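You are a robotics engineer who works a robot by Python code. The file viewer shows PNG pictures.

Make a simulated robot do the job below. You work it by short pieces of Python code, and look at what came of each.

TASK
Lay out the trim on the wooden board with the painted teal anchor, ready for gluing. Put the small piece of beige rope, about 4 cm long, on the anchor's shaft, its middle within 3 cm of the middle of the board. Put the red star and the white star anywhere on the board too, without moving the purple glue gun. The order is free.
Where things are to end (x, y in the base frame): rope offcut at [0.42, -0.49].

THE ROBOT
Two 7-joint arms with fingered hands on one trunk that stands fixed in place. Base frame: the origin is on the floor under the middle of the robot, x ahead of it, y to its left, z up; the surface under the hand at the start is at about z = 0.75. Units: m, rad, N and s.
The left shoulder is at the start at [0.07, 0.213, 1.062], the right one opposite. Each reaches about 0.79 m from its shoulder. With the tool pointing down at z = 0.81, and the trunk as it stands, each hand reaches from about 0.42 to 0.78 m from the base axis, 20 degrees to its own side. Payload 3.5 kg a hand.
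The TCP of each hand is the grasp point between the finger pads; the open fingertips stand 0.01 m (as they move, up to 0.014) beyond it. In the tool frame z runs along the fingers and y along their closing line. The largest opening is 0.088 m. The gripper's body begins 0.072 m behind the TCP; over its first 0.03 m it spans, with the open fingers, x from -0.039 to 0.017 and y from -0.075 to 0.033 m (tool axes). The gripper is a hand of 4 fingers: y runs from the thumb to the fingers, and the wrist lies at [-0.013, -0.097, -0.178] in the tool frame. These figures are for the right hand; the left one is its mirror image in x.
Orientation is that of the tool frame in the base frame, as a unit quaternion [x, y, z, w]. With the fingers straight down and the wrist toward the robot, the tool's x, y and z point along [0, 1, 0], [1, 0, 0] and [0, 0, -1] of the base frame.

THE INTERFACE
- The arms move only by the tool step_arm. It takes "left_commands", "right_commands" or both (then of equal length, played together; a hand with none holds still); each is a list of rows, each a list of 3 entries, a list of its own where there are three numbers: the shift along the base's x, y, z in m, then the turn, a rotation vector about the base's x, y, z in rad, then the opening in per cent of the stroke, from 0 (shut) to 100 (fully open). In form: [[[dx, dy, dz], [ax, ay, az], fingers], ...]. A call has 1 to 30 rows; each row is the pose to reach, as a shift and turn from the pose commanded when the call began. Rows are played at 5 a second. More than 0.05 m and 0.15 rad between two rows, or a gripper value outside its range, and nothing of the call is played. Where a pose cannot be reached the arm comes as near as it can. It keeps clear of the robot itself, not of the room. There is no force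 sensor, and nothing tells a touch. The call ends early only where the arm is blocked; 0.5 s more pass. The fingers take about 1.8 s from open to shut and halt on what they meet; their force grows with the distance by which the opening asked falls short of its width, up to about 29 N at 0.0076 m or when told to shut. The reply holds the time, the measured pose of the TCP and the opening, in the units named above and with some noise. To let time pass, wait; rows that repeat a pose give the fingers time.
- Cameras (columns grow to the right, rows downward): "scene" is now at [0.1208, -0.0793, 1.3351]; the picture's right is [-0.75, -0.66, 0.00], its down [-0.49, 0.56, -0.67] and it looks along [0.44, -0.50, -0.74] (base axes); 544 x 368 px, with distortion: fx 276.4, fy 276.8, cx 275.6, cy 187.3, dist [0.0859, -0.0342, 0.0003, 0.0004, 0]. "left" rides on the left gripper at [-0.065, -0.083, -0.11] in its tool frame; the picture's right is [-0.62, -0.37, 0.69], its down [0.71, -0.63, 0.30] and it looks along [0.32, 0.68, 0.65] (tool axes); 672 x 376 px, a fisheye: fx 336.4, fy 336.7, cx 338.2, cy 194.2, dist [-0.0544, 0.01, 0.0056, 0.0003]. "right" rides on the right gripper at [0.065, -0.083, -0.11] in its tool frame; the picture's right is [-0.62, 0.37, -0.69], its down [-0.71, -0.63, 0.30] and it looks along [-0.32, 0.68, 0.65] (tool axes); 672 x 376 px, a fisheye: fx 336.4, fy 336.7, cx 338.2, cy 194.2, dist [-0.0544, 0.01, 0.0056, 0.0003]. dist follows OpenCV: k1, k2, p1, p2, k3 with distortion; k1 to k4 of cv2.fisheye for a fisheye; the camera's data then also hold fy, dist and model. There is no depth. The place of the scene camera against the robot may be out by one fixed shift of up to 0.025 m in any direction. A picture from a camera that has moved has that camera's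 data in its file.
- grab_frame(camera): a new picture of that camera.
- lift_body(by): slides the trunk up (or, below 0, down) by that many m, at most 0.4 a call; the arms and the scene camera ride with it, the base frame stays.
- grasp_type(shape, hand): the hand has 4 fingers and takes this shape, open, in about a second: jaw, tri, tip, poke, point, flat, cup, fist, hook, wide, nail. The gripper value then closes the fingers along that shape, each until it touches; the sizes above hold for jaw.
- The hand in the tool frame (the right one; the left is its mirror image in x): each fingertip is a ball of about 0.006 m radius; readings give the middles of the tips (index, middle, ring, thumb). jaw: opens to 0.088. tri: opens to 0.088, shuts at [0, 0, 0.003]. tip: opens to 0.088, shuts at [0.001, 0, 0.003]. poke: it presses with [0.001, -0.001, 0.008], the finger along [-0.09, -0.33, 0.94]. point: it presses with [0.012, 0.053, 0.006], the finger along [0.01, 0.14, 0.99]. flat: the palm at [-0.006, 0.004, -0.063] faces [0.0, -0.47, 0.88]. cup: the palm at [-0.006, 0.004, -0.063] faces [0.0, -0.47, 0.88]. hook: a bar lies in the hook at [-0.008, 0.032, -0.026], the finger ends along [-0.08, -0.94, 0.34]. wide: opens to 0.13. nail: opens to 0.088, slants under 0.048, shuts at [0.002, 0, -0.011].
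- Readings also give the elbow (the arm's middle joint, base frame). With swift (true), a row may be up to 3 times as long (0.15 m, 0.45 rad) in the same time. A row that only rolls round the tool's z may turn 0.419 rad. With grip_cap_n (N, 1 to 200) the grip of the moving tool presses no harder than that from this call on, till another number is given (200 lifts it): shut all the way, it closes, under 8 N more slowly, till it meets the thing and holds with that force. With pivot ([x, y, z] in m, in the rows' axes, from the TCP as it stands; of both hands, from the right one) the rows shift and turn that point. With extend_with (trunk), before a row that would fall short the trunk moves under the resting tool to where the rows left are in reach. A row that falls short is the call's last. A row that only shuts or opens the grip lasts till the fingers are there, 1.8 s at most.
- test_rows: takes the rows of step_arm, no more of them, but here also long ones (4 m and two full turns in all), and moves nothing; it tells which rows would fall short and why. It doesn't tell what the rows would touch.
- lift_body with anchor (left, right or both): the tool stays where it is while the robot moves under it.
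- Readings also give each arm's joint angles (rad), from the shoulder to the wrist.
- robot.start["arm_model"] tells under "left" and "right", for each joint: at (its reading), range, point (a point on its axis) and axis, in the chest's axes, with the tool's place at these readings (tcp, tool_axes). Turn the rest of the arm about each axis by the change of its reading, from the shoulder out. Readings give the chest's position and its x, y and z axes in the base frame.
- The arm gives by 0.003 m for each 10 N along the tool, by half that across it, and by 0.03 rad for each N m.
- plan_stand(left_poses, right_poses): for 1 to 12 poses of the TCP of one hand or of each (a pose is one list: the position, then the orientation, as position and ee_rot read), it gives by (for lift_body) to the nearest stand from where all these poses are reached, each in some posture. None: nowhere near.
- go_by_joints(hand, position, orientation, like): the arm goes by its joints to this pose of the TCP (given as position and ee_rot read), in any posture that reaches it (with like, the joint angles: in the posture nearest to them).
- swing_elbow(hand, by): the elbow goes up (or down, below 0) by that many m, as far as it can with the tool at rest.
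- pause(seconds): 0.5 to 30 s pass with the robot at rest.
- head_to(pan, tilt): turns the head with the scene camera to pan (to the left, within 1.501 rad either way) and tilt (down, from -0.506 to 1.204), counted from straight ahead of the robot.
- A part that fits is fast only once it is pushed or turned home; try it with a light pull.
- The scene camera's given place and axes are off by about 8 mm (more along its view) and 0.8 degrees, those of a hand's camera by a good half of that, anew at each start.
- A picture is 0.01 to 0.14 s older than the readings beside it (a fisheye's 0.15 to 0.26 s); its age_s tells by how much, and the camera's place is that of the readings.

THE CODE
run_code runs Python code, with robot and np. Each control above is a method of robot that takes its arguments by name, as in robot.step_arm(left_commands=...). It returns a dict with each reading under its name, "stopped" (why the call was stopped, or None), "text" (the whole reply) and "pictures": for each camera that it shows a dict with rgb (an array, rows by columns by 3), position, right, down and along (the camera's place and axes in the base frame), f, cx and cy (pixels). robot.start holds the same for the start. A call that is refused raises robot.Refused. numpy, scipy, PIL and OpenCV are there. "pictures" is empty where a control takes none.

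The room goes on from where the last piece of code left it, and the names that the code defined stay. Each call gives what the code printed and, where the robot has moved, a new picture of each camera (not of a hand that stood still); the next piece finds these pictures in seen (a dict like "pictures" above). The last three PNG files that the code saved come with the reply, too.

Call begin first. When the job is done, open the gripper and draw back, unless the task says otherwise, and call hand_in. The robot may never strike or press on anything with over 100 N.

Request:
begin()

```text
The code runs in /workdir/runs/start0.
time: 0.0
left_position: [0.5454, -0.0592, 0.9615]
left_ee_rot: [0.707, 0.707, 0.0, -0.001]
left_gripper_width: 0.0877
left_shape: jaw
left_fingertips: [[-0.0052, 0.0486, 0.0021], [0.0092, 0.0509, 0.0032], [0.0225, 0.0505, 0.0], [-0.0001, -0.0506, 0.0001]]
left_joint angles: [2.384, -0.178, 0.934, 1.445, 0.925, -0.241, 0.079]
left_elbow: [0.279, 0.1375, 1.2569]
right_position: [0.3129, -0.4563, 0.9784]
right_ee_rot: [0.707, 0.707, 0.001, -0.001]
right_gripper_width: 0.0875
right_shape: jaw
right_fingertips: [[0.0048, 0.0492, 0.0018], [-0.009, 0.0494, 0.0029], [-0.023, 0.0493, 0.0004], [-0.0006, -0.0498, 0.0016]]
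right_joint angles: [2.964, 0.136, -1.285, 2.224, -0.812, -0.361, -0.822]
right_elbow: [0.1284, -0.2764, 1.3433]
trunk travel left (down, up): [-0.625, 0.215]
chest position: [0.0032, -0.0023, 1.0625]
chest axes: [[1.0, 0.0002, -0.0024], [-0.0002, 1.0, 0.0017], [0.0024, -0.0017, 1.0]]
head pan, tilt: [-0.852, 0.838]
at 0 s; pictures: scene, right, left
```

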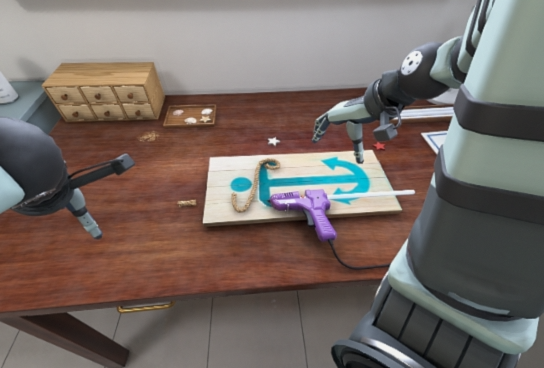

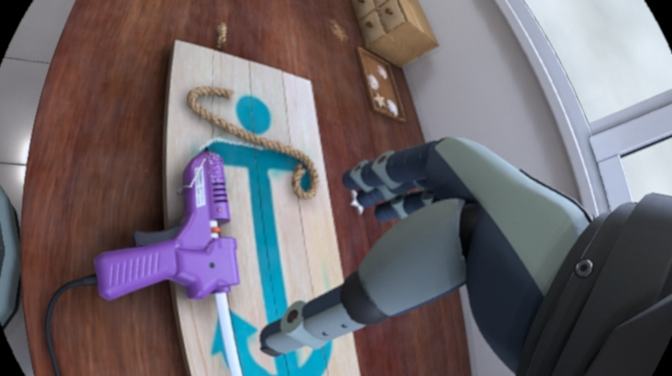

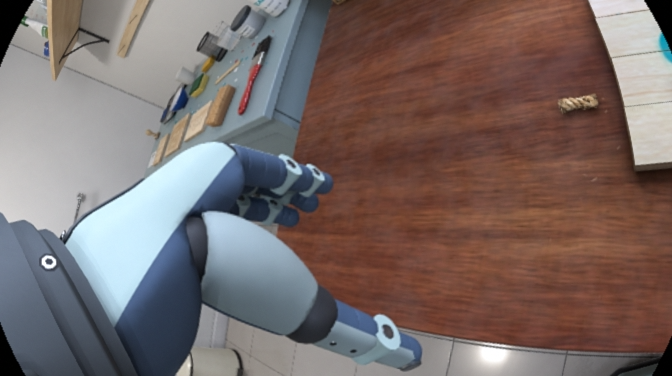

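```python
from PIL import Image
import cv2
from scipy.spatial.transform import Rotation as Rot
s=robot.start
print({k:(v if k not in('pictures','text') else None) for k,v in s.items()})
for k,p in s['pictures'].items():
    print(k,{a:b for a,b in p.items() if a!='rgb'})
def up(p,name,box=None,k=3):
    im=Image.fromarray(p['rgb'])
    if box: im=im.crop(box)
    im=im.resize((im.width*k,im.height*k),Image.BICUBIC); im.save(name)
up(s['pictures']['scene'],'a.png',(130,80,470,280),4)
up(s['pictures']['right'],'b.png',None,2)
```

```text
{'stopped': None, 'text': None, 'time': 0.0, 'left_position': [0.5454, -0.0592, 0.9615], 'left_ee_rot': [0.707, 0.707, 0.0, -0.001], 'left_gripper_width': 0.0877, 'left_shape': 'jaw', 'left_fingertips': [[-0.0052, 0.0486, 0.0021], [0.0092, 0.0509, 0.0032], [0.0225, 0.0505, 0.0], [-0.0001, -0.0506, 0.0001]], 'left_joint angles': [2.384, -0.178, 0.934, 1.445, 0.925, -0.241, 0.079], 'left_elbow': [0.279, 0.1375, 1.2569], 'right_position': [0.3129, -0.4563, 0.9784], 'right_ee_rot': [0.707, 0.707, 0.001, -0.001], 'right_gripper_width': 0.0875, 'right_shape': 'jaw', 'right_fingertips': [[0.0048, 0.0492, 0.0018], [-0.009, 0.0494, 0.0029], [-0.023, 0.0493, 0.0004], [-0.0006, -0.0498, 0.0016]], 'right_joint angles': [2.964, 0.136, -1.285, 2.224, -0.812, -0.361, -0.822], 'right_elbow': [0.1284, -0.2764, 1.3433], 'trunk travel left (down, up)': [-0.625, 0.215], 'chest position': [0.0032, -0.0023, 1.0625], 'chest axes': [[1.0, 0.0002, -0.0024], [-0.0002, 1.0, 0.0017], [0.0024, -0.0017, 1.0]], 'head pan, tilt': [-0.852, 0.838], 'pictures': None, 'arm_model': {'left': {'at': [2.38342, -0.17715, 0.93305, 1.44426, 0.9245, -0.24051, 0.07784], 'range': [[-1.15192, 2.96706], [-0.40143, 2.56563], [-2.56563, 2.56563], [0.03491, 2.51327], [-1.46608, 1.46608],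 [-2.00713, 2.00713], [-3.00197, 3.00197]], 'point': [[0.0675, 0.1472, 0.0001], [0.0675, 0.2146, 0.0], [0.1272, 0.1991, 0.0634], [0.2764, 0.1401, 0.1967], [0.3873, -0.041, 0.127], [0.4435, -0.0424, 0.0815], [0.4767, -0.0424, 0.0376]], 'axis': [[0.0, -1.0, 0.0017], [-0.7277, 0.0011, 0.6858], [-0.6751, 0.1751, -0.7166], [0.6567, 0.5853, -0.4756], [0.6273, -0.0738, 0.7753], [-0.0613, -0.9971, -0.0454], [-0.6046, 0.0009, 0.7965]], 'slides': [False, False, False, False, False, False, False], 'tcp': [0.541, -0.0552, -0.096], 'tool_axes': [[-0.0007, 1.0, -0.0017], [1.0, 0.0007, 0.0035], [0.0035, -0.0017, -1.0]]}, 'right': {'at': [2.96374, 0.13544, -1.28386, 2.22407, -0.81158, -0.36146, -0.82205], 'range': [[-1.15192, 2.96706], [-0.40143, 2.56563], [-2.56563, 2.56563], [0.03491, 2.51327], [-1.46608, 1.46608], [-2.00713, 2.00713], [-3.00197, 3.00197]], 'point': [[0.0675, -0.1436, 0.0006], [0.0675, -0.2111, 0.0007], [0.0828, -0.2229, 0.0871], [0.1259, -0.278, 0.2836], [0.1562, -0.4471, 0.1406], [0.2109, -0.4659, 0.0973], [0.2442, -0.4661, 0.0535]], 'axis': [[0.0, -1.0, 0.0017], [0.9846, -0.0003, -0.1746], [0.173, -0.1334, 0.9758], [0.9511, 0.2802, -0.1303], [-0.293, 0.6837, -0.6683], [-0.5835, -0.6816, -0.4415], [0.6048, -0.002, -0.7963]], 'slides': [False, False, False, False, False, False, False], 'tcp': [0.3085, -0.4538, -0.0802], 'tool_axes': [[0.0003, 1.0, -0.0023], [1.0, -0.0002, 0.0038], [0.0038, -0.0023, -1.0]]}}}
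scene {'position': array([ 0.1208, -0.0793,  1.3351]), 'right': array([-7.526e-01, -6.585e-01,  7.000e-04]), 'down': array([-0.491 ,  0.5604, -0.667 ]), 'along': array([ 0.4389, -0.5023, -0.745 ]), 'f': 276.4, 'cx': 275.6, 'cy': 187.3, 'fy': 276.8, 'dist': array([ 0.0859, -0.0342,  0.0003,  0.0004,  0.    ]), 'model': 'radial', 'age_s': 0.035}
right {'position': array([ 0.2299, -0.3911,  1.0897]), 'right': array([ 0.3675, -0.6206,  0.6927]), 'down': array([-0.6305, -0.7138, -0.3049]), 'along': array([ 0.6837, -0.3248, -0.6535]), 'f': 336.4, 'cx': 338.2, 'cy': 194.2, 'fy': 336.7, 'dist': array([-0.0544,  0.01  ,  0.0056,  0.0003]), 'model': 'fisheye', 'age_s': 0.233}
left {'position': array([ 0.4651, -0.1238,  1.073 ]), 'right': array([-0.3685, -0.6181, -0.6944]), 'down': array([-0.63  ,  0.7153, -0.3023]), 'along': array([ 0.6835,  0.3261, -0.653 ]), 'f': 336.4, 'cx': 338.2, 'cy': 194.2, 'fy': 336.7, 'dist': array([-0.0544,  0.01  ,  0.0056,  0.0003]), 'model': 'fisheye', 'age_s': 0.179}
at 0 s; pictures: a.png, b.png
```

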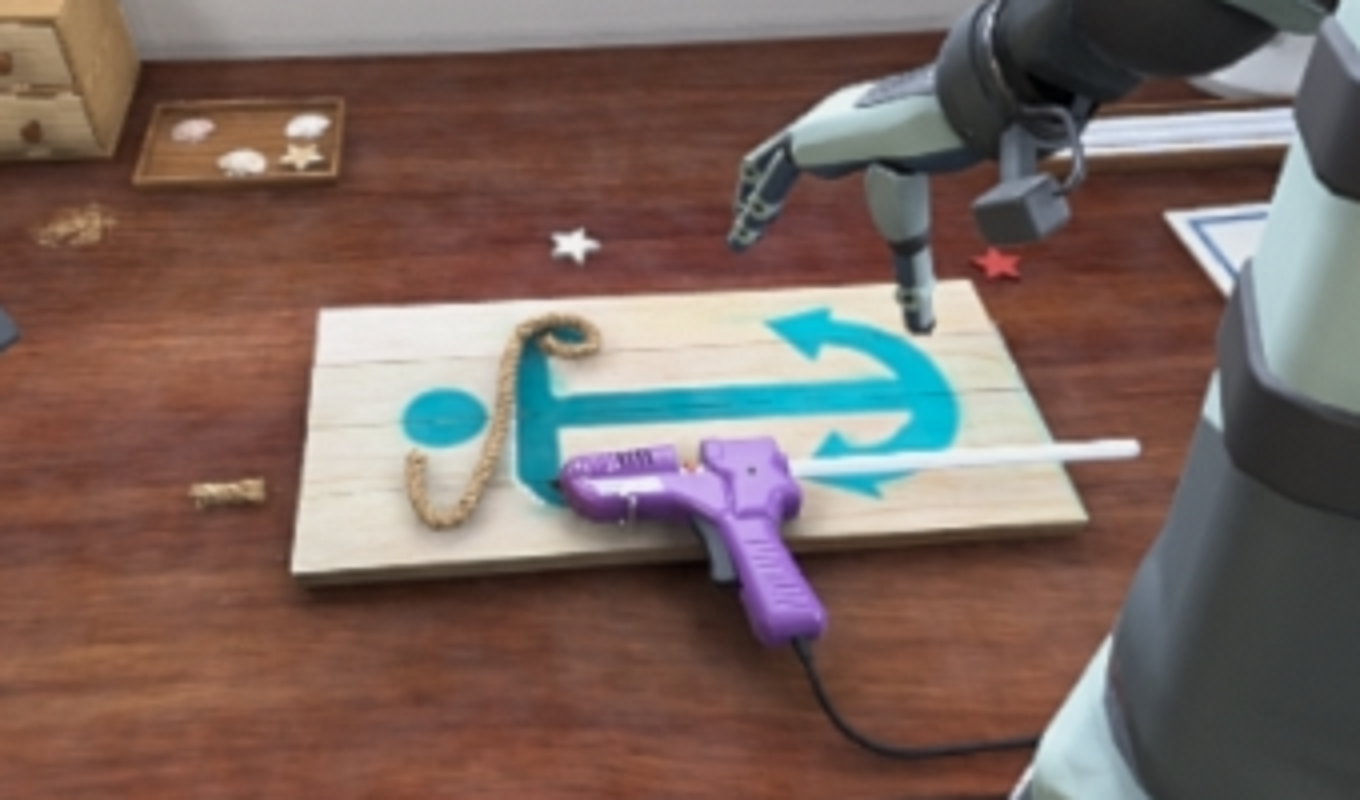

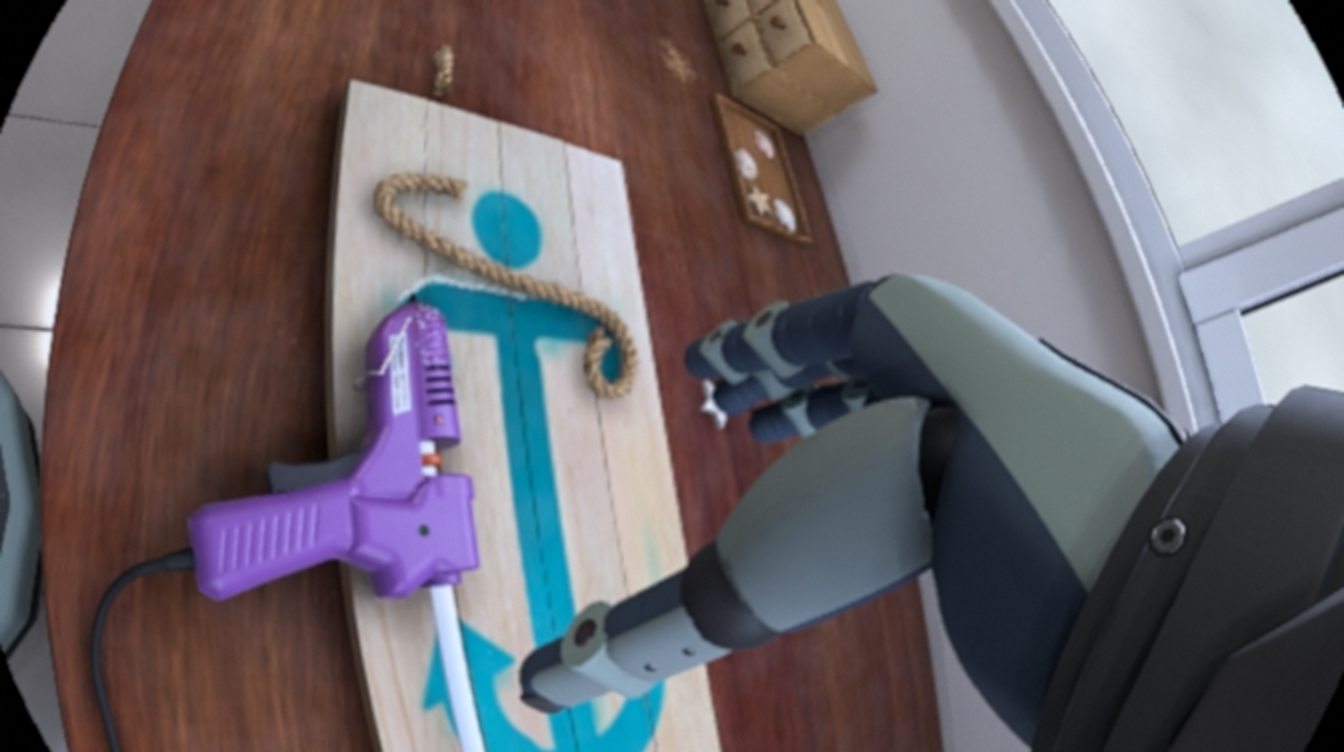

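```python
def Kmat(p): return np.array([[p['f'],0,p['cx']],[0,p.get('fy',p['f']),p['cy']],[0,0,1.]])
def Rcam(p): return np.array([p['right'],p['down'],p['along']]).T
def ray(p,u,v):
    pt=np.array([[[u,v]]],float)
    if p['model']=='fisheye':
        a=np.array([(u-p['cx'])/p['f'],(v-p['cy'])/p['fy']]); td=np.linalg.norm(a); k=p['dist']; t=td
        for i in range(30):
            t=td/(1+k[0]*t**2+k[1]*t**4+k[2]*t**6+k[3]*t**8)
        d=np.r_[a/max(td,1e-9)*np.sin(t),np.cos(t)]
    else:
        n=cv2.undistortPoints(pt,Kmat(p),np.array(p['dist']))[0,0]; d=np.r_[n,1]
    d=Rcam(p)@d; return np.array(p['position']),d/np.linalg.norm(d)
def onz(p,u,v,z):
    o,d=ray(p,u,v); return o+d*(z-o[2])/d[2]
def proj(p,X):
    X=np.atleast_2d(np.array(X,float)); c=(X-p['position'])@Rcam(p)
    if p['model']=='fisheye':
        r=np.linalg.norm(c[:,:2],axis=1); t=np.arctan2(r,c[:,2]); k=p['dist']
        td=t*(1+k[0]*t**2+k[1]*t**4+k[2]*t**6+k[3]*t**8)
        a=c[:,:2]/np.maximum(r,1e-9)[:,None]*td[:,None]
        return a*[p['f'],p['fy']]+[p['cx'],p['cy']]
    return cv2.projectPoints(c,np.zeros(3),np.zeros(3),Kmat(p),np.array(p['dist']))[0][:,0]
def tri(obs):
    A=np.zeros((3,3));b=np.zeros(3);rs=[]
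    for p,u,v in obs:
        o,d=ray(p,u,v);M=np.eye(3)-np.outer(d,d);A+=M;b+=M@o;rs.append((o,M))
    X=np.linalg.solve(A,b);return X,[round(float(np.linalg.norm(M@(X-o))),4) for o,M in rs]
np.set_printoptions(precision=4,suppress=True)
P0=s['pictures'];S,R,L=P0['scene'],P0['right'],P0['left']
def sc(u,v): return (130+(u+.5)/4-.5,80+(v+.5)/4-.5)
print('rope',tri([(S,*sc(228,493)),(R,221.5,35.5),(L,578,103)]), tri([(R,221.5,35.5),(L,578,103)]))
print('corner near left',tri([(S,*sc(292,573)),(R,175.5,40),(L,635,166)]),tri([(R,175.5,40),(L,635,166)]))
print('corner far left',tri([(S,*sc(320,310)),(R,311,80.5)]))
print('disc',tri([(S,*sc(444,417)),(R,253.5,114.5)]))
print('white',tri([(S,*sc(574,245)),(R,357,202)]))
print('gun screw',tri([(S,*sc(752,470)),(R,212,265)]))
for n,(u,v),z in [('white',(574,245),.755),('red',(997,264),.755),('rope',(228,493),.755),('c1',(292,573),.768),('c2',(320,310),.768),('c3',(970,281),.768),('c4',(1087,518),.768)]:
    print(n,onz(S,*sc(u,v),z))
```

```text
rope (array([ 0.6052, -0.261 ,  0.7623]), [0.0116, 0.004, 0.0086]) (array([ 0.612 , -0.2556,  0.7589]), [0.0013, 0.0013])
corner near left (array([ 0.5143, -0.2423,  0.7764]), [0.013, 0.0049, 0.0093]) (array([ 0.5203, -0.2356,  0.7736]), [0.0001, 0.0001])
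corner far left (array([ 0.6516, -0.401 ,  0.8007]), [0.0016, 0.0016])
disc (array([ 0.5083, -0.3851,  0.8055]), [0.0006, 0.0006])
white (array([ 0.5613, -0.5727,  0.7982]), [0.0061, 0.0061])
gun screw (array([ 0.3186, -0.4467,  0.8516]), [0.0041, 0.0041])
white [ 0.6042 -0.6198  0.755 ]
red [ 0.3314 -0.8238  0.755 ]
rope [ 0.6041 -0.2727  0.755 ]
c1 [ 0.5126 -0.2556  0.768 ]
c2 [ 0.6862 -0.4221  0.768 ]
c3 [ 0.3325 -0.7753  0.768 ]
c4 [ 0.1664 -0.6159  0.768 ]
at 0 s; pictures: none, as the robot has not moved
```

```python
def quat(yaw):  # tool y along heading yaw (deg), z down
    a=np.radians(yaw); y=np.array([np.cos(a),np.sin(a),0]); z=np.array([0,0,-1.]); x=np.cross(y,z)
    return Rot.from_matrix(np.array([x,y,z]).T)
for n,p,yaws in [('rope',[0.612,-0.256,0.76],[-45]),('white',[0.61,-0.60,0.76],[-80,-60,-45,-20,0]),('red',[0.335,-0.80,0.76],[-100,-80,-65,-45,-25]),('place',[0.42,-0.49,0.78],[-45])]:
    for y in yaws:
        r=robot.plan_stand(right_poses=[list(p)+list(quat(y).as_quat())]); print(n,y,r['text'][:200])
r=robot.grasp_type(shape='nail',hand='right'); print(r['text'])
```

```text
rope -45 by: 0.0
white -80 by: None
white -60 by: None
white -45 by: None
white -20 by: None
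white 0 by: None
red -100 by: -0.1
red -80 by: -0.1
red -65 by: -0.1
red -45 by: -0.1
red -25 by: None
place -45 by: 0.0
time: 0.9
left_position: [0.5452, -0.0587, 0.9618]
left_ee_rot: [0.707, 0.707, 0.0, -0.002]
left_gripper_width: 0.0877
left_shape: jaw
left_fingertips: [[-0.0052, 0.0486, 0.0021], [0.0092, 0.0509, 0.0032], [0.0225, 0.0505, 0.0], [-0.0001, -0.0506, 0.0001]]
left_joint angles: [2.384, -0.176, 0.932, 1.445, 0.925, -0.243, 0.077]
left_elbow: [0.279, 0.1375, 1.2569]
right_position: [0.3128, -0.4561, 0.9786]
right_ee_rot: [0.707, 0.707, 0.001, -0.001]
right_gripper_width: 0.0881
right_shape: nail
right_fingertips: [[-0.0004, 0.0492, 0.0027], [-0.0067, -0.003, -0.0359], [-0.0212, -0.0059, -0.0439], [-0.0006, -0.0498, 0.0016]]
right_joint angles: [2.964, 0.134, -1.283, 2.224, -0.812, -0.363, -0.82]
right_elbow: [0.1284, -0.2764, 1.3433]
trunk travel left (down, up): [-0.625, 0.215]
chest position: [0.0031, -0.0022, 1.0625]
chest axes: [[1.0, 0.0, -0.0023], [0.0, 1.0, 0.0016], [0.0023, -0.0016, 1.0]]
head pan, tilt: [-0.852, 0.838]
at 1 s; pictures: scene
```

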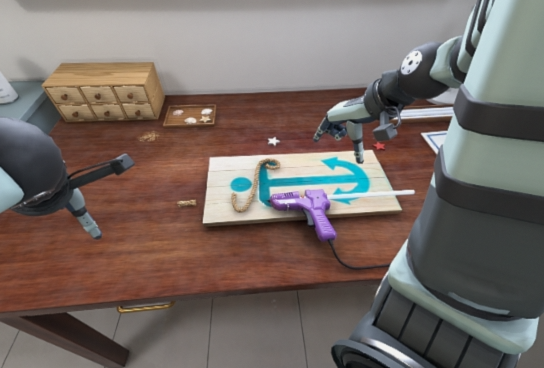

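```python
st=r
GR={'left':100,'right':100}
def cur(h='right'): return np.array(st[h+'_position']),Rot.from_quat(st[h+'_ee_rot'])
def rows_to(h,p,q=None,g=None,step=0.03,rstep=0.1,hold=0):
    p0,q0=cur(h); q=q0 if q is None else q; g=GR[h] if g is None else g
    d=np.array(p)-p0; rv=(q*q0.inv()).as_rotvec()
    n=int(max(1,np.ceil(np.linalg.norm(d)/step),np.ceil(np.linalg.norm(rv)/rstep)))
    rows=[[list(map(float,d*i/n)),list(map(float,rv*i/n)),float(g)] for i in range(1,n+1)]
    return rows+[rows[-1]]*hold
def rep(h='right'):
    print('t',st['time'],h,st[h+'_position'],st[h+'_ee_rot'],'w',st[h+'_gripper_width'],'stopped',st['stopped'],'elbow',st[h+'_elbow'],'chest z',st['chest position'][2])
def move(p,q=None,g=None,h='right',step=0.03,rstep=0.1,hold=0,**kw):
    global st
    rows=rows_to(h,p,q,g,step,rstep,hold)
    st=robot.step_arm(**{h+'_commands':rows},**kw)
    if g is not None: GR[h]=g
    rep(h)
    if st['stopped'] or np.linalg.norm(np.array(st[h+'_position'])-p)>0.004: print('!!',st['text'][:500])
    return st
def test(p,q=None,h='right'):
    print(robot.test_rows(**{h+'_commands':rows_to(h,p,q)})['text'])
test([0.45,-0.52,0.93],quat(-45))
test([0.50,-0.50,0.93],quat(-45))
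test([0.28,-0.68,0.93],quat(-70))
```

```text
every row is in reach
right fingertips at the last pose, as now bent (base frame): [[0.484, -0.555, 0.929], [0.442, -0.523, 0.967], [0.43, -0.53, 0.975], [0.414, -0.485, 0.93]]
every row is in reach
right fingertips at the last pose, as now bent (base frame): [[0.534, -0.535, 0.929], [0.492, -0.503, 0.967], [0.48, -0.51, 0.975], [0.464, -0.465, 0.93]]
every row is in reach
right fingertips at the last pose, as now bent (base frame): [[0.296, -0.726, 0.929], [0.272, -0.679, 0.967], [0.258, -0.681, 0.975], [0.262, -0.633, 0.93]]
at 1 s; pictures: scene
```

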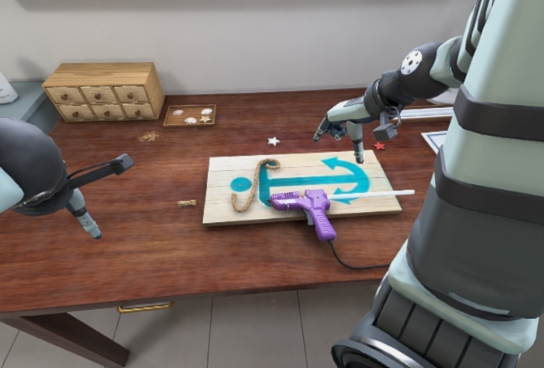

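```python
move([0.28,-0.68,0.93],quat(-70),g=40)
V1=robot.grab_frame(camera='right')['pictures']['right']
print(st['right_fingertips'])
up(V1,'a.png',None,2)
```

```text
t 4.7 right [0.2806, -0.6787, 0.9302] [0.985, 0.175, -0.001, -0.003] w 0.0349 stopped None elbow [0.2304, -0.3488, 1.2658] chest z 1.0616
[[0.0013, 0.0236, -0.0098], [-0.0075, -0.0025, -0.04], [-0.0205, -0.0063, -0.0467], [0.0006, -0.0241, -0.0108]]
at 5 s; pictures: scene, right, a.png
```

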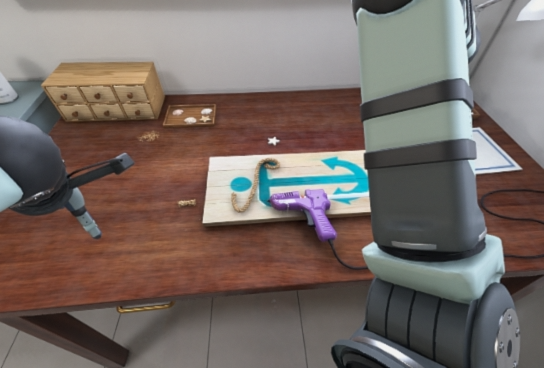

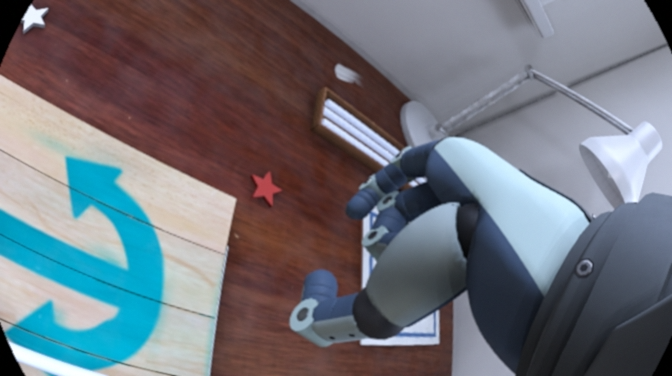

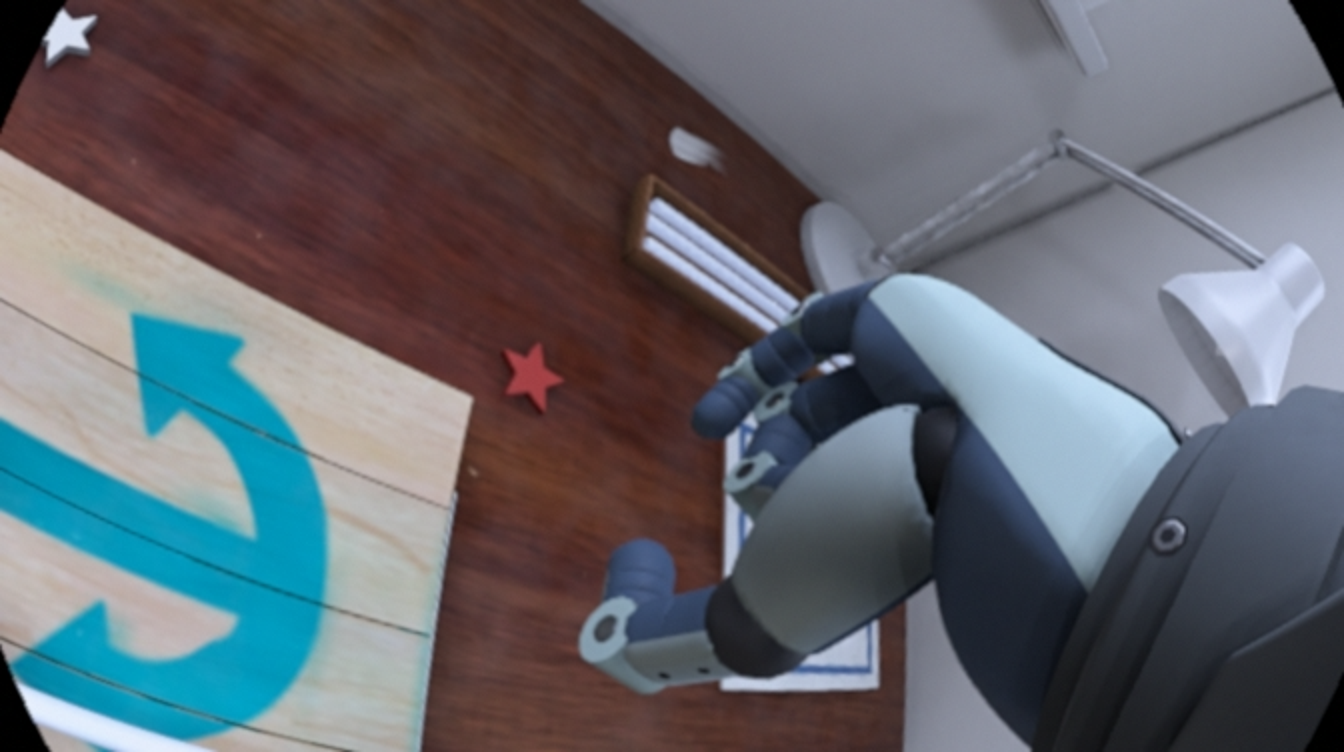

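```python
move([0.38,-0.62,0.88],quat(-70),hold=2)
V2=robot.grab_frame(camera='right')['pictures']['right']
up(V2,'a.png',None,2)
move([0.52,-0.52,0.88],quat(-40),hold=2)
V3=robot.grab_frame(camera='right')['pictures']['right']
up(V3,'b.png',None,2)
```

```text
t 6.2 right [0.3784, -0.621, 0.8801] [0.985, 0.17, -0.002, 0.004] w 0.0349 stopped None elbow [0.29, -0.304, 1.2383] chest z 1.0616
t 8.3 right [0.5206, -0.5191, 0.8801] [0.905, 0.425, 0.0, -0.002] w 0.0349 stopped None elbow [0.3113, -0.267, 1.2268] chest z 1.0617
at 8 s; pictures: scene, right, a.png, b.png
```

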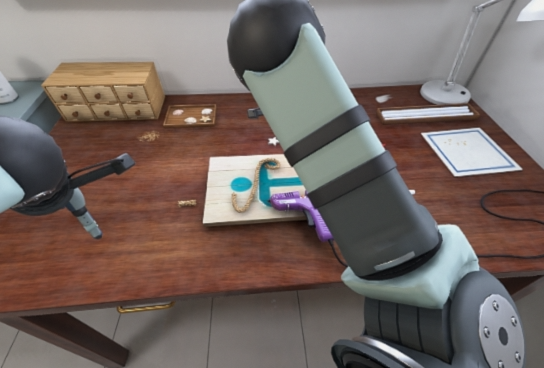

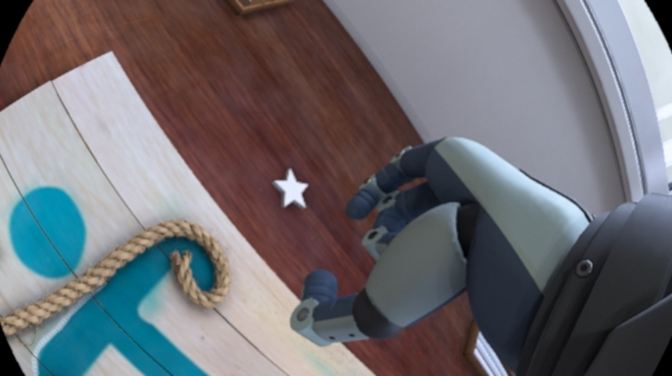

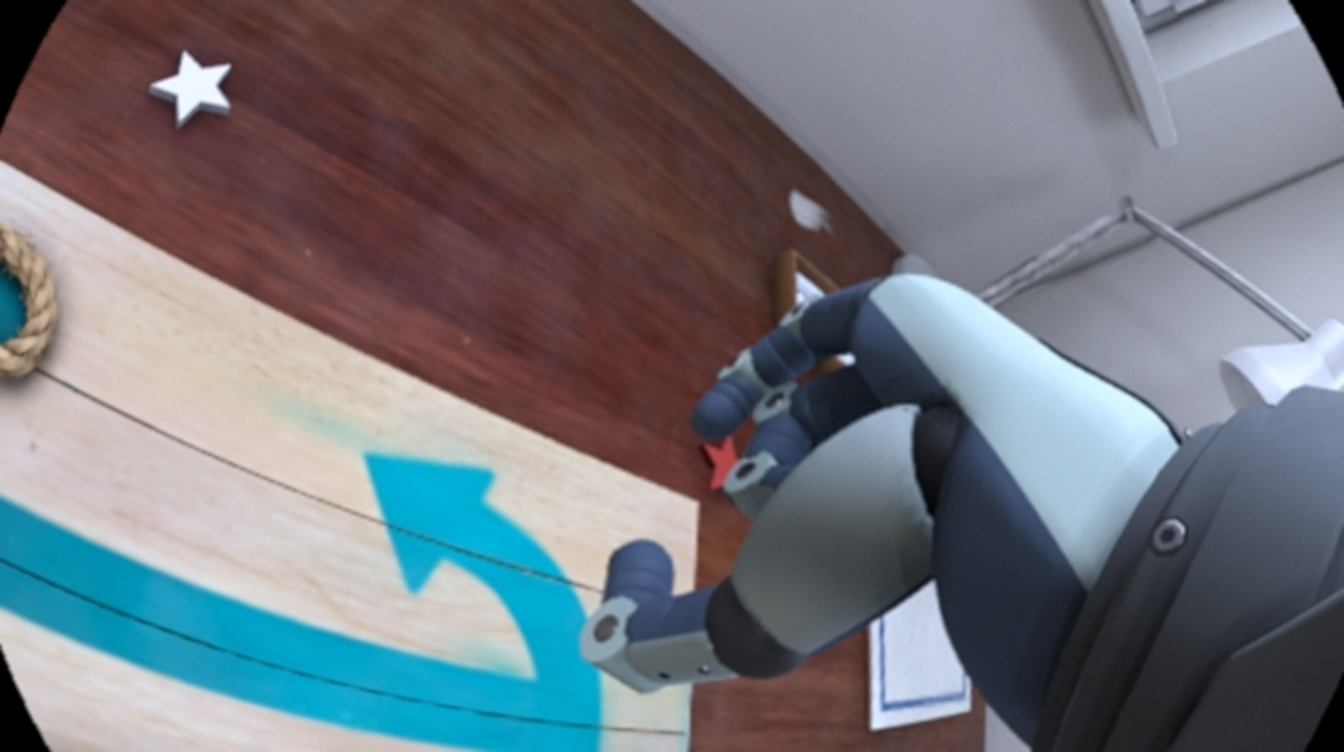

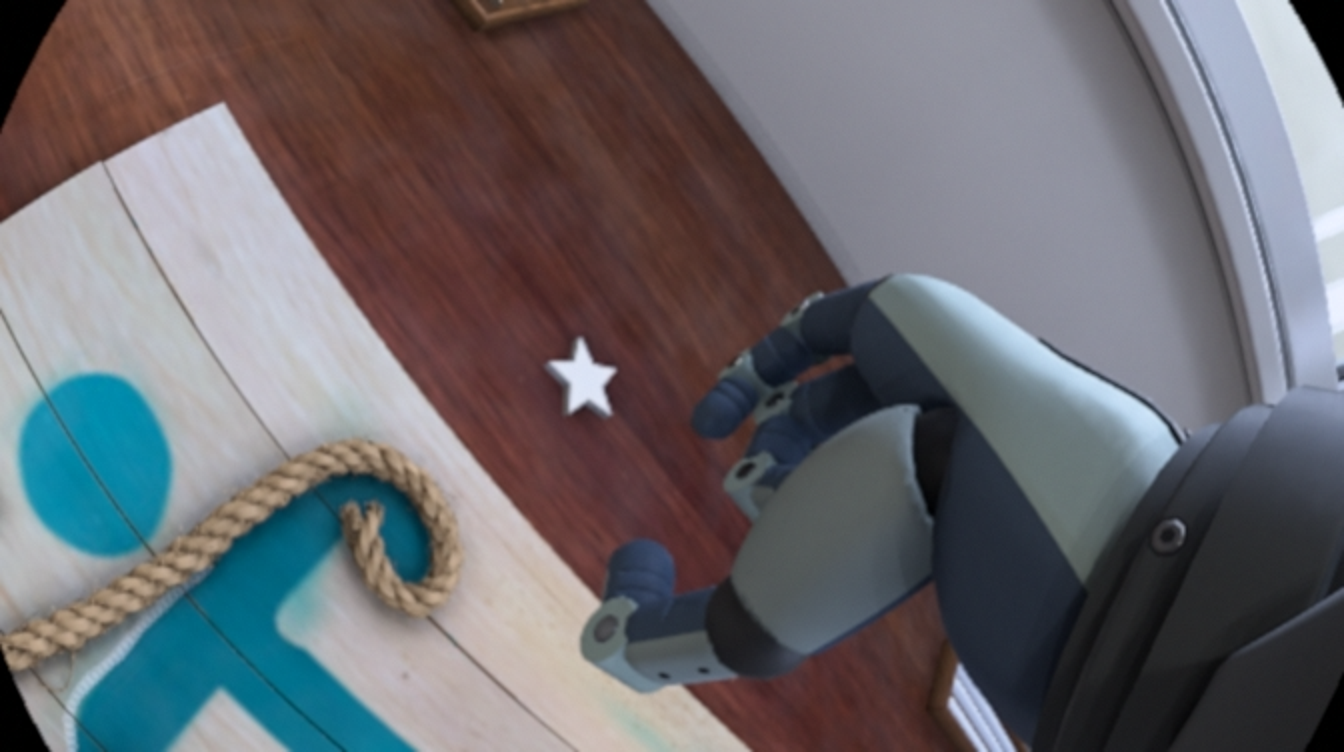

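```python
def h2(u,v): return ((u+.5)/2-.5,(v+.5)/2-.5)
print('white',tri([(V1,*h2(68,36)),(V2,*h2(195,85)),(V3,*h2(582,376))]),tri([(V2,*h2(195,85)),(V3,*h2(582,376))]))
print('red',tri([(V1,*h2(531,375)),(V2,*h2(727,461))]))
print('corner c3',tri([(V1,*h2(473,397)),(V2,*h2(699,502))]))
print('corner c2',tri([(R,311,80.5),(V3,*h2(222,102))]))
print('arrow',tri([(V1,*h2(132,313)),(V2,*h2(363,453))]))
print('disc',tri([(R,253.5,114.5),(V3,*h2(96,463))]))
print('speck',tri([(V1,*h2(258,235)),(V2,*h2(467,341))]),tri([(V1,*h2(133,162)),(V2,*h2(308,252))]))
for z in (.75,.755,.76): print(z,onz(V1,*h2(531,375),z),onz(V3,*h2(582,376),z))
def tips(h='right'):
    p,q=cur(h); return p+q.apply(np.array(st[h+'_fingertips']))
print(proj(V3,tips())*2)
def crop(p,c,r,name,k=8,marks=None):
    x0,y0=int(c[0]-r),int(c[1]-r)
    im=Image.fromarray(p['rgb']).crop((x0,y0,x0+2*r,y0+2*r)).resize((2*r*k,2*r*k),Image.BICUBIC)
    a=np.array(im)
    if marks is not None:
        for u,v in proj(p,marks): cv2.circle(a,(int((u-x0+.5)*k),int((v-y0+.5)*k)),4,(0,255,0),-1)
    Image.fromarray(a).save(name); return x0,y0
def ortho(p,c,z,half=0.05,res=0.000125,name=None,marks=None,grid=0.01):
    # top view: up=+x, left=+y
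    n=int(2*half/res); i,j=np.mgrid[0:n,0:n]
    X=np.stack([c[0]+half-(i+.5)*res,c[1]+half-(j+.5)*res,np.full(i.shape,z)],-1).reshape(-1,3)
    uv=proj(p,X).reshape(n,n,2).astype(np.float32)
    a=cv2.remap(p['rgb'],uv[...,0],uv[...,1],cv2.INTER_CUBIC)
    if grid:
        b=a.copy()
        for g in np.arange(np.ceil((c[0]-half)/grid),(c[0]+half)/grid+1e-9)*grid:
            r_=int((c[0]+half-g)/res); cv2.line(b,(0,r_),(n,r_),(255,255,0),1); cv2.putText(a,'%.2f'%g,(2,r_-2),0,0.4,(255,255,255),1)
        for g in np.arange(np.ceil((c[1]-half)/grid),(c[1]+half)/grid+1e-9)*grid:
            r_=int((c[1]+half-g)/res); cv2.line(b,(r_,0),(r_,n),(255,255,0),1); cv2.putText(a,'%.2f'%g,(r_+2,12),0,0.4,(255,255,255),1)
        a=cv2.addWeighted(a,0.75,b,0.25,0)
    if marks is not None:
        for m in marks: cv2.circle(a,(int((c[1]+half-m[1])/res),int((c[0]+half-m[0])/res)),4,(0,255,0),-1)
    if name: Image.fromarray(a).save(name)
    return a
ortho(V3,(0.61,-0.60),0.757,name='a.png');ortho(V1,(0.335,-0.80),0.757,name='b.png')
```

```text
white (array([ 0.6157, -0.6093,  0.7427]), [0.0014, 0.0018, 0.001]) (array([ 0.6182, -0.6122,  0.7378]), [0.0004, 0.0004])
red (array([ 0.3337, -0.811 ,  0.748 ]), [0.0012, 0.0012])
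corner c3 (array([ 0.3339, -0.7563,  0.7667]), [0.0003, 0.0003])
corner c2 (array([ 0.687 , -0.4037,  0.7737]), [0.0026, 0.0026])
arrow (array([ 0.4271, -0.6138,  0.7698]), [0.0002, 0.0002])
disc (array([ 0.5435, -0.387 ,  0.7679]), [0.0029, 0.0029])
speck (array([ 0.4518, -0.69  ,  0.751 ]), [0.0005, 0.0005]) (array([ 0.511 , -0.6348,  0.7525]), [0.0002, 0.0002])
0.75 [ 0.3328 -0.8082  0.75  ] [ 0.6121 -0.6023  0.75  ]
0.755 [ 0.3324 -0.8043  0.755 ] [ 0.6097 -0.5984  0.755 ]
0.76 [ 0.3321 -0.8003  0.76  ] [ 0.6074 -0.5945  0.76  ]
[[719.4179 428.8065]
 [819.0299 510.1434]
 [876.9438 559.419 ]
 [644.5821 594.3951]]
at 8 s; pictures: a.png, b.png
```

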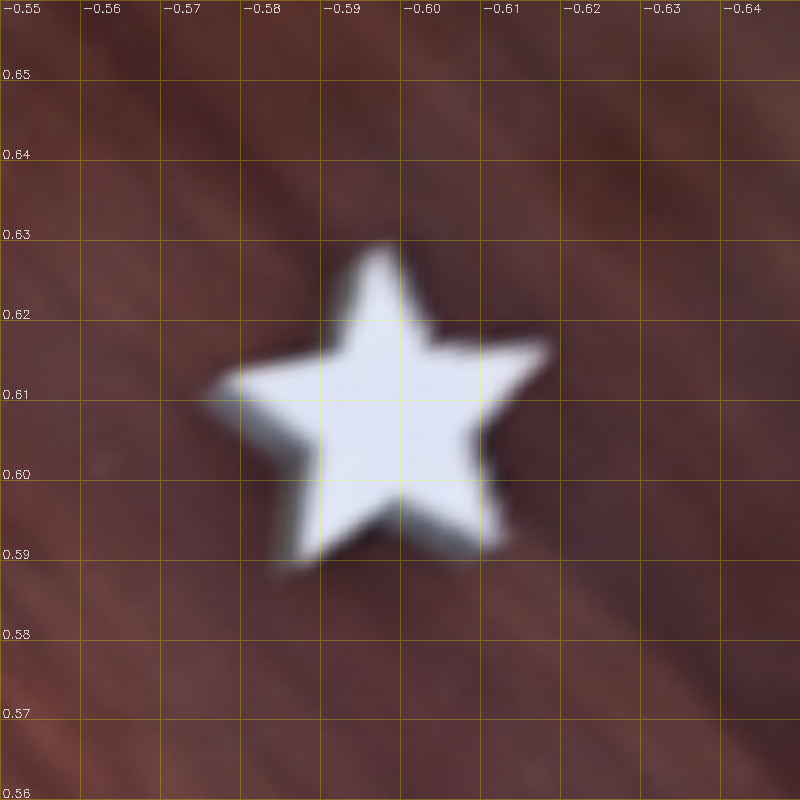

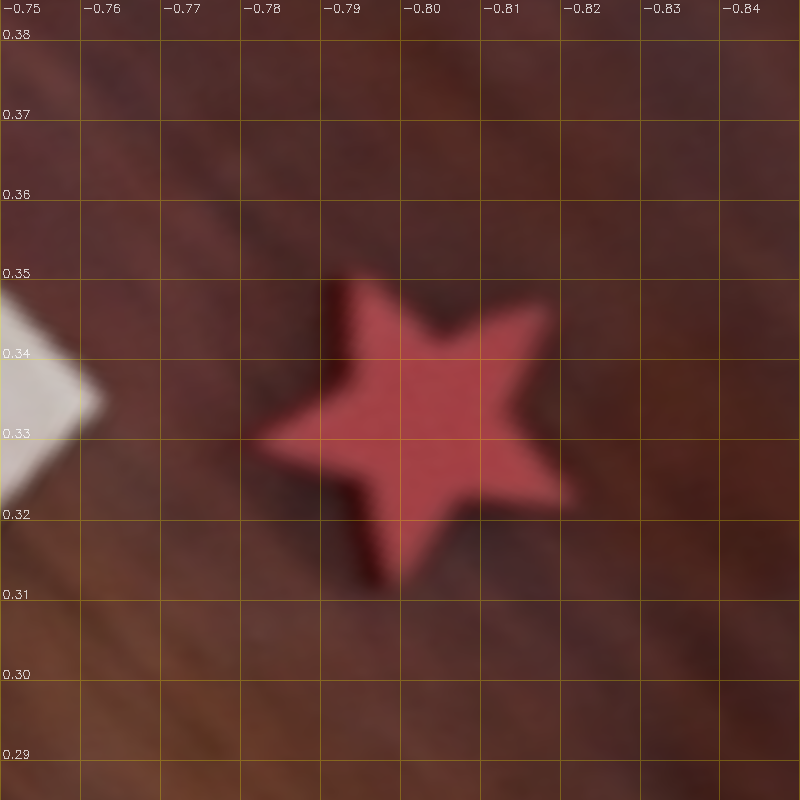

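```python
move([0.52,0.06,0.97],None,h='left')
views=[]
def snap(h='right'):
    global st
    robot.pause(seconds=0.5)
    r=robot.grab_frame(camera=h); p=r['pictures'][h]
    if h+'_position' in r: st={**st,**{k:v for k,v in r.items() if k!='pictures'}}
    p['tcp']=np.array(st[h+'_position']); p['q']=Rot.from_quat(st[h+'_ee_rot']); p['tips']=np.array(st[h+'_fingertips'])
    return p
views.append(snap())
for p,y in [([0.50,-0.42,0.90],-75),([0.44,-0.46,0.92],-5),([0.48,-0.40,0.90],-45)]:
    test(p,quat(y))
    move(p,quat(y)); views.append(snap())
Image.fromarray(np.vstack([np.hstack([v['rgb'] for v in views[:2]]),np.hstack([v['rgb'] for v in views[2:4]])])).save('a.png')
```

```text
t 10.4 left [0.519, 0.0614, 0.9698] [0.707, 0.707, 0.0, -0.002] w 0.0877 stopped None elbow [0.2524, 0.2475, 1.2896] chest z 1.0616
every row is in reach
right fingertips at the last pose, as now bent (base frame): [[0.507, -0.444, 0.91], [0.491, -0.42, 0.94], [0.478, -0.421, 0.947], [0.495, -0.398, 0.911]]
t 12.9 right [0.4994, -0.4195, 0.8999] [0.992, 0.13, 0.001, 0.002] w 0.0349 stopped None elbow [0.2919, -0.1539, 1.2488] chest z 1.0603
every row is in reach
right fingertips at the last pose, as now bent (base frame): [[0.464, -0.463, 0.93], [0.437, -0.469, 0.96], [0.433, -0.482, 0.967], [0.417, -0.459, 0.931]]
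t 16.6 right [0.4406, -0.4612, 0.9216] [0.737, 0.676, 0.002, 0.0] w 0.0349 stopped None elbow [0.2236, -0.3023, 1.2996] chest z 1.0626
every row is in reach
right fingertips at the last pose, as now bent (base frame): [[0.497, -0.417, 0.908], [0.472, -0.404, 0.939], [0.461, -0.411, 0.946], [0.464, -0.383, 0.91]]
t 19.0 right [0.4801, -0.3999, 0.8985] [0.924, 0.382, -0.002, -0.004] w 0.0349 stopped None elbow [0.268, -0.1699, 1.2766] chest z 1.0621
at 20 s; pictures: scene, right, left, a.png
```

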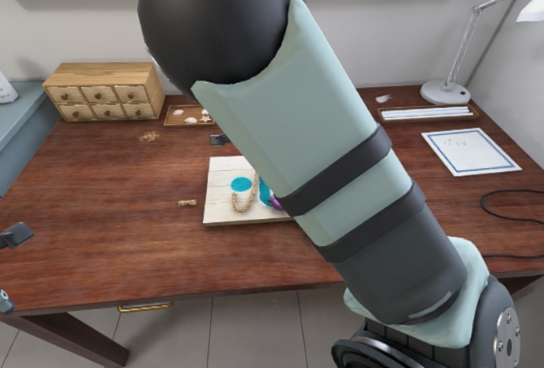

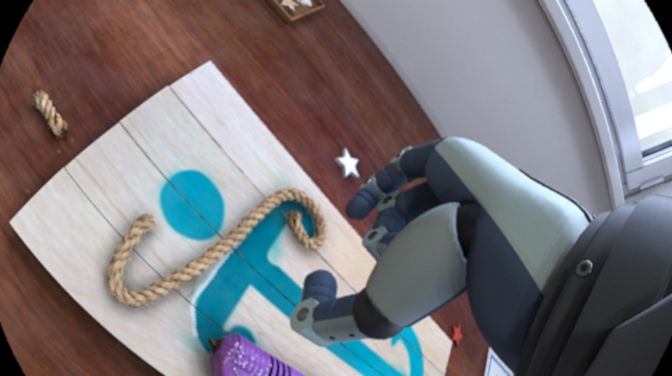

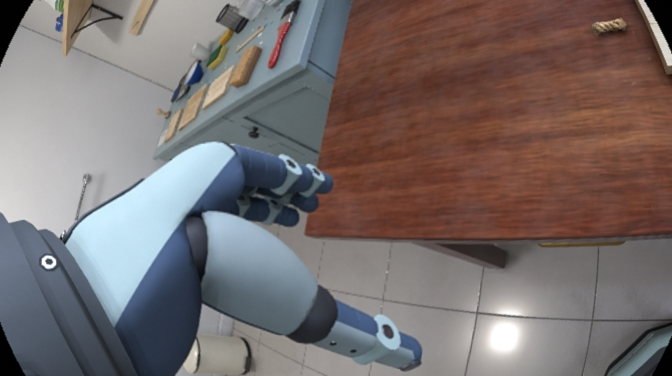

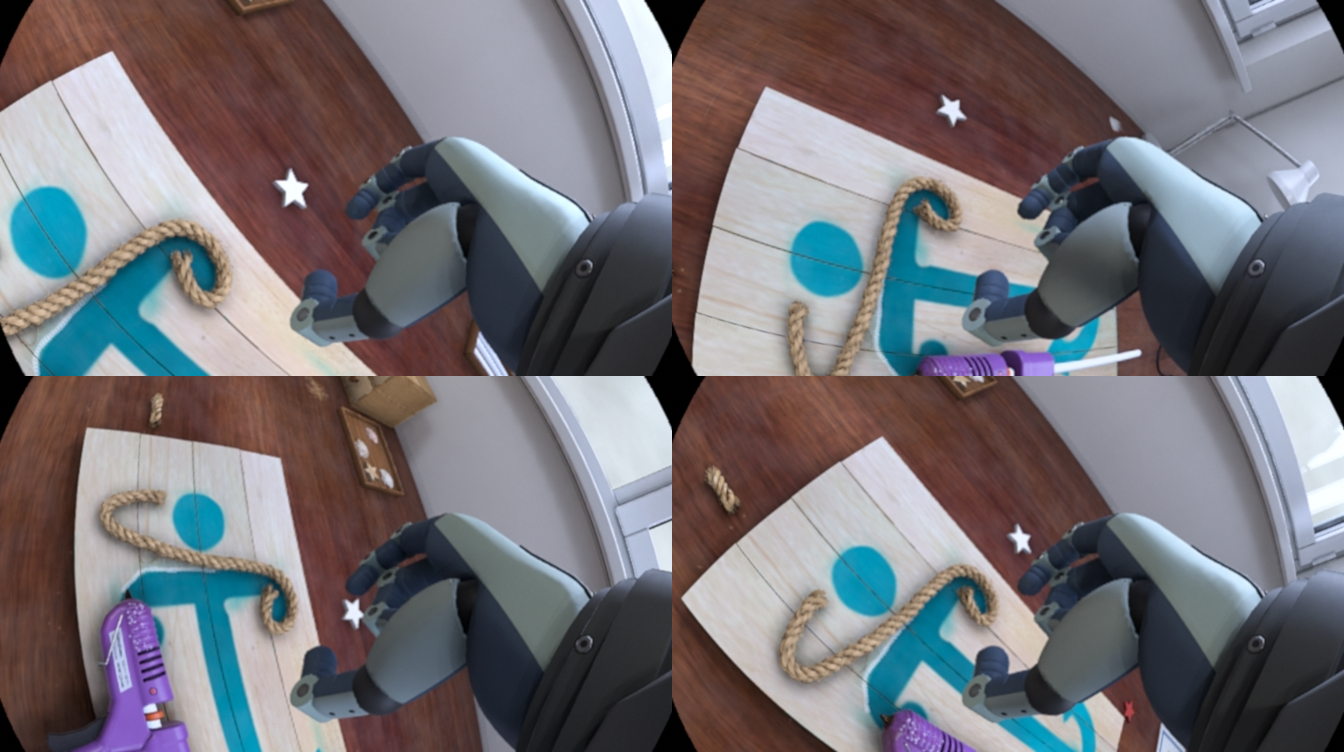

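```python
from scipy.optimize import least_squares
allv=[R,V1,V2]+views
def ortho_g(p,c,z,half,res=0.0005):
    n=int(round(2*half/res)); i,j=np.mgrid[0:n,0:n]
    X=np.stack([c[0]+half-(i+.5)*res,c[1]+half-(j+.5)*res,np.full(i.shape,z)],-1).reshape(-1,3)
    uv=proj(p,X).reshape(n,n,2).astype(np.float32)
    ok=(uv[...,0]>3)&(uv[...,0]<668)&(uv[...,1]>3)&(uv[...,1]<372)
    return cv2.remap(p['rgb'],uv[...,0],uv[...,1],cv2.INTER_CUBIC),ok.mean()
ims=[ortho(v,(0.45,-0.5),0.769,half=0.3,res=0.0015,grid=0.1) for v in allv]
ims.append(ims[0]*0)
Image.fromarray(np.vstack([np.hstack(ims[:4]),np.hstack(ims[4:])])).save('a.png')
ortho(views[3],(0.55,-0.42),0.769,half=0.22,res=0.0004,grid=0.05,name='b.png');
```

```text
at 20 s; pictures: a.png, b.png
```

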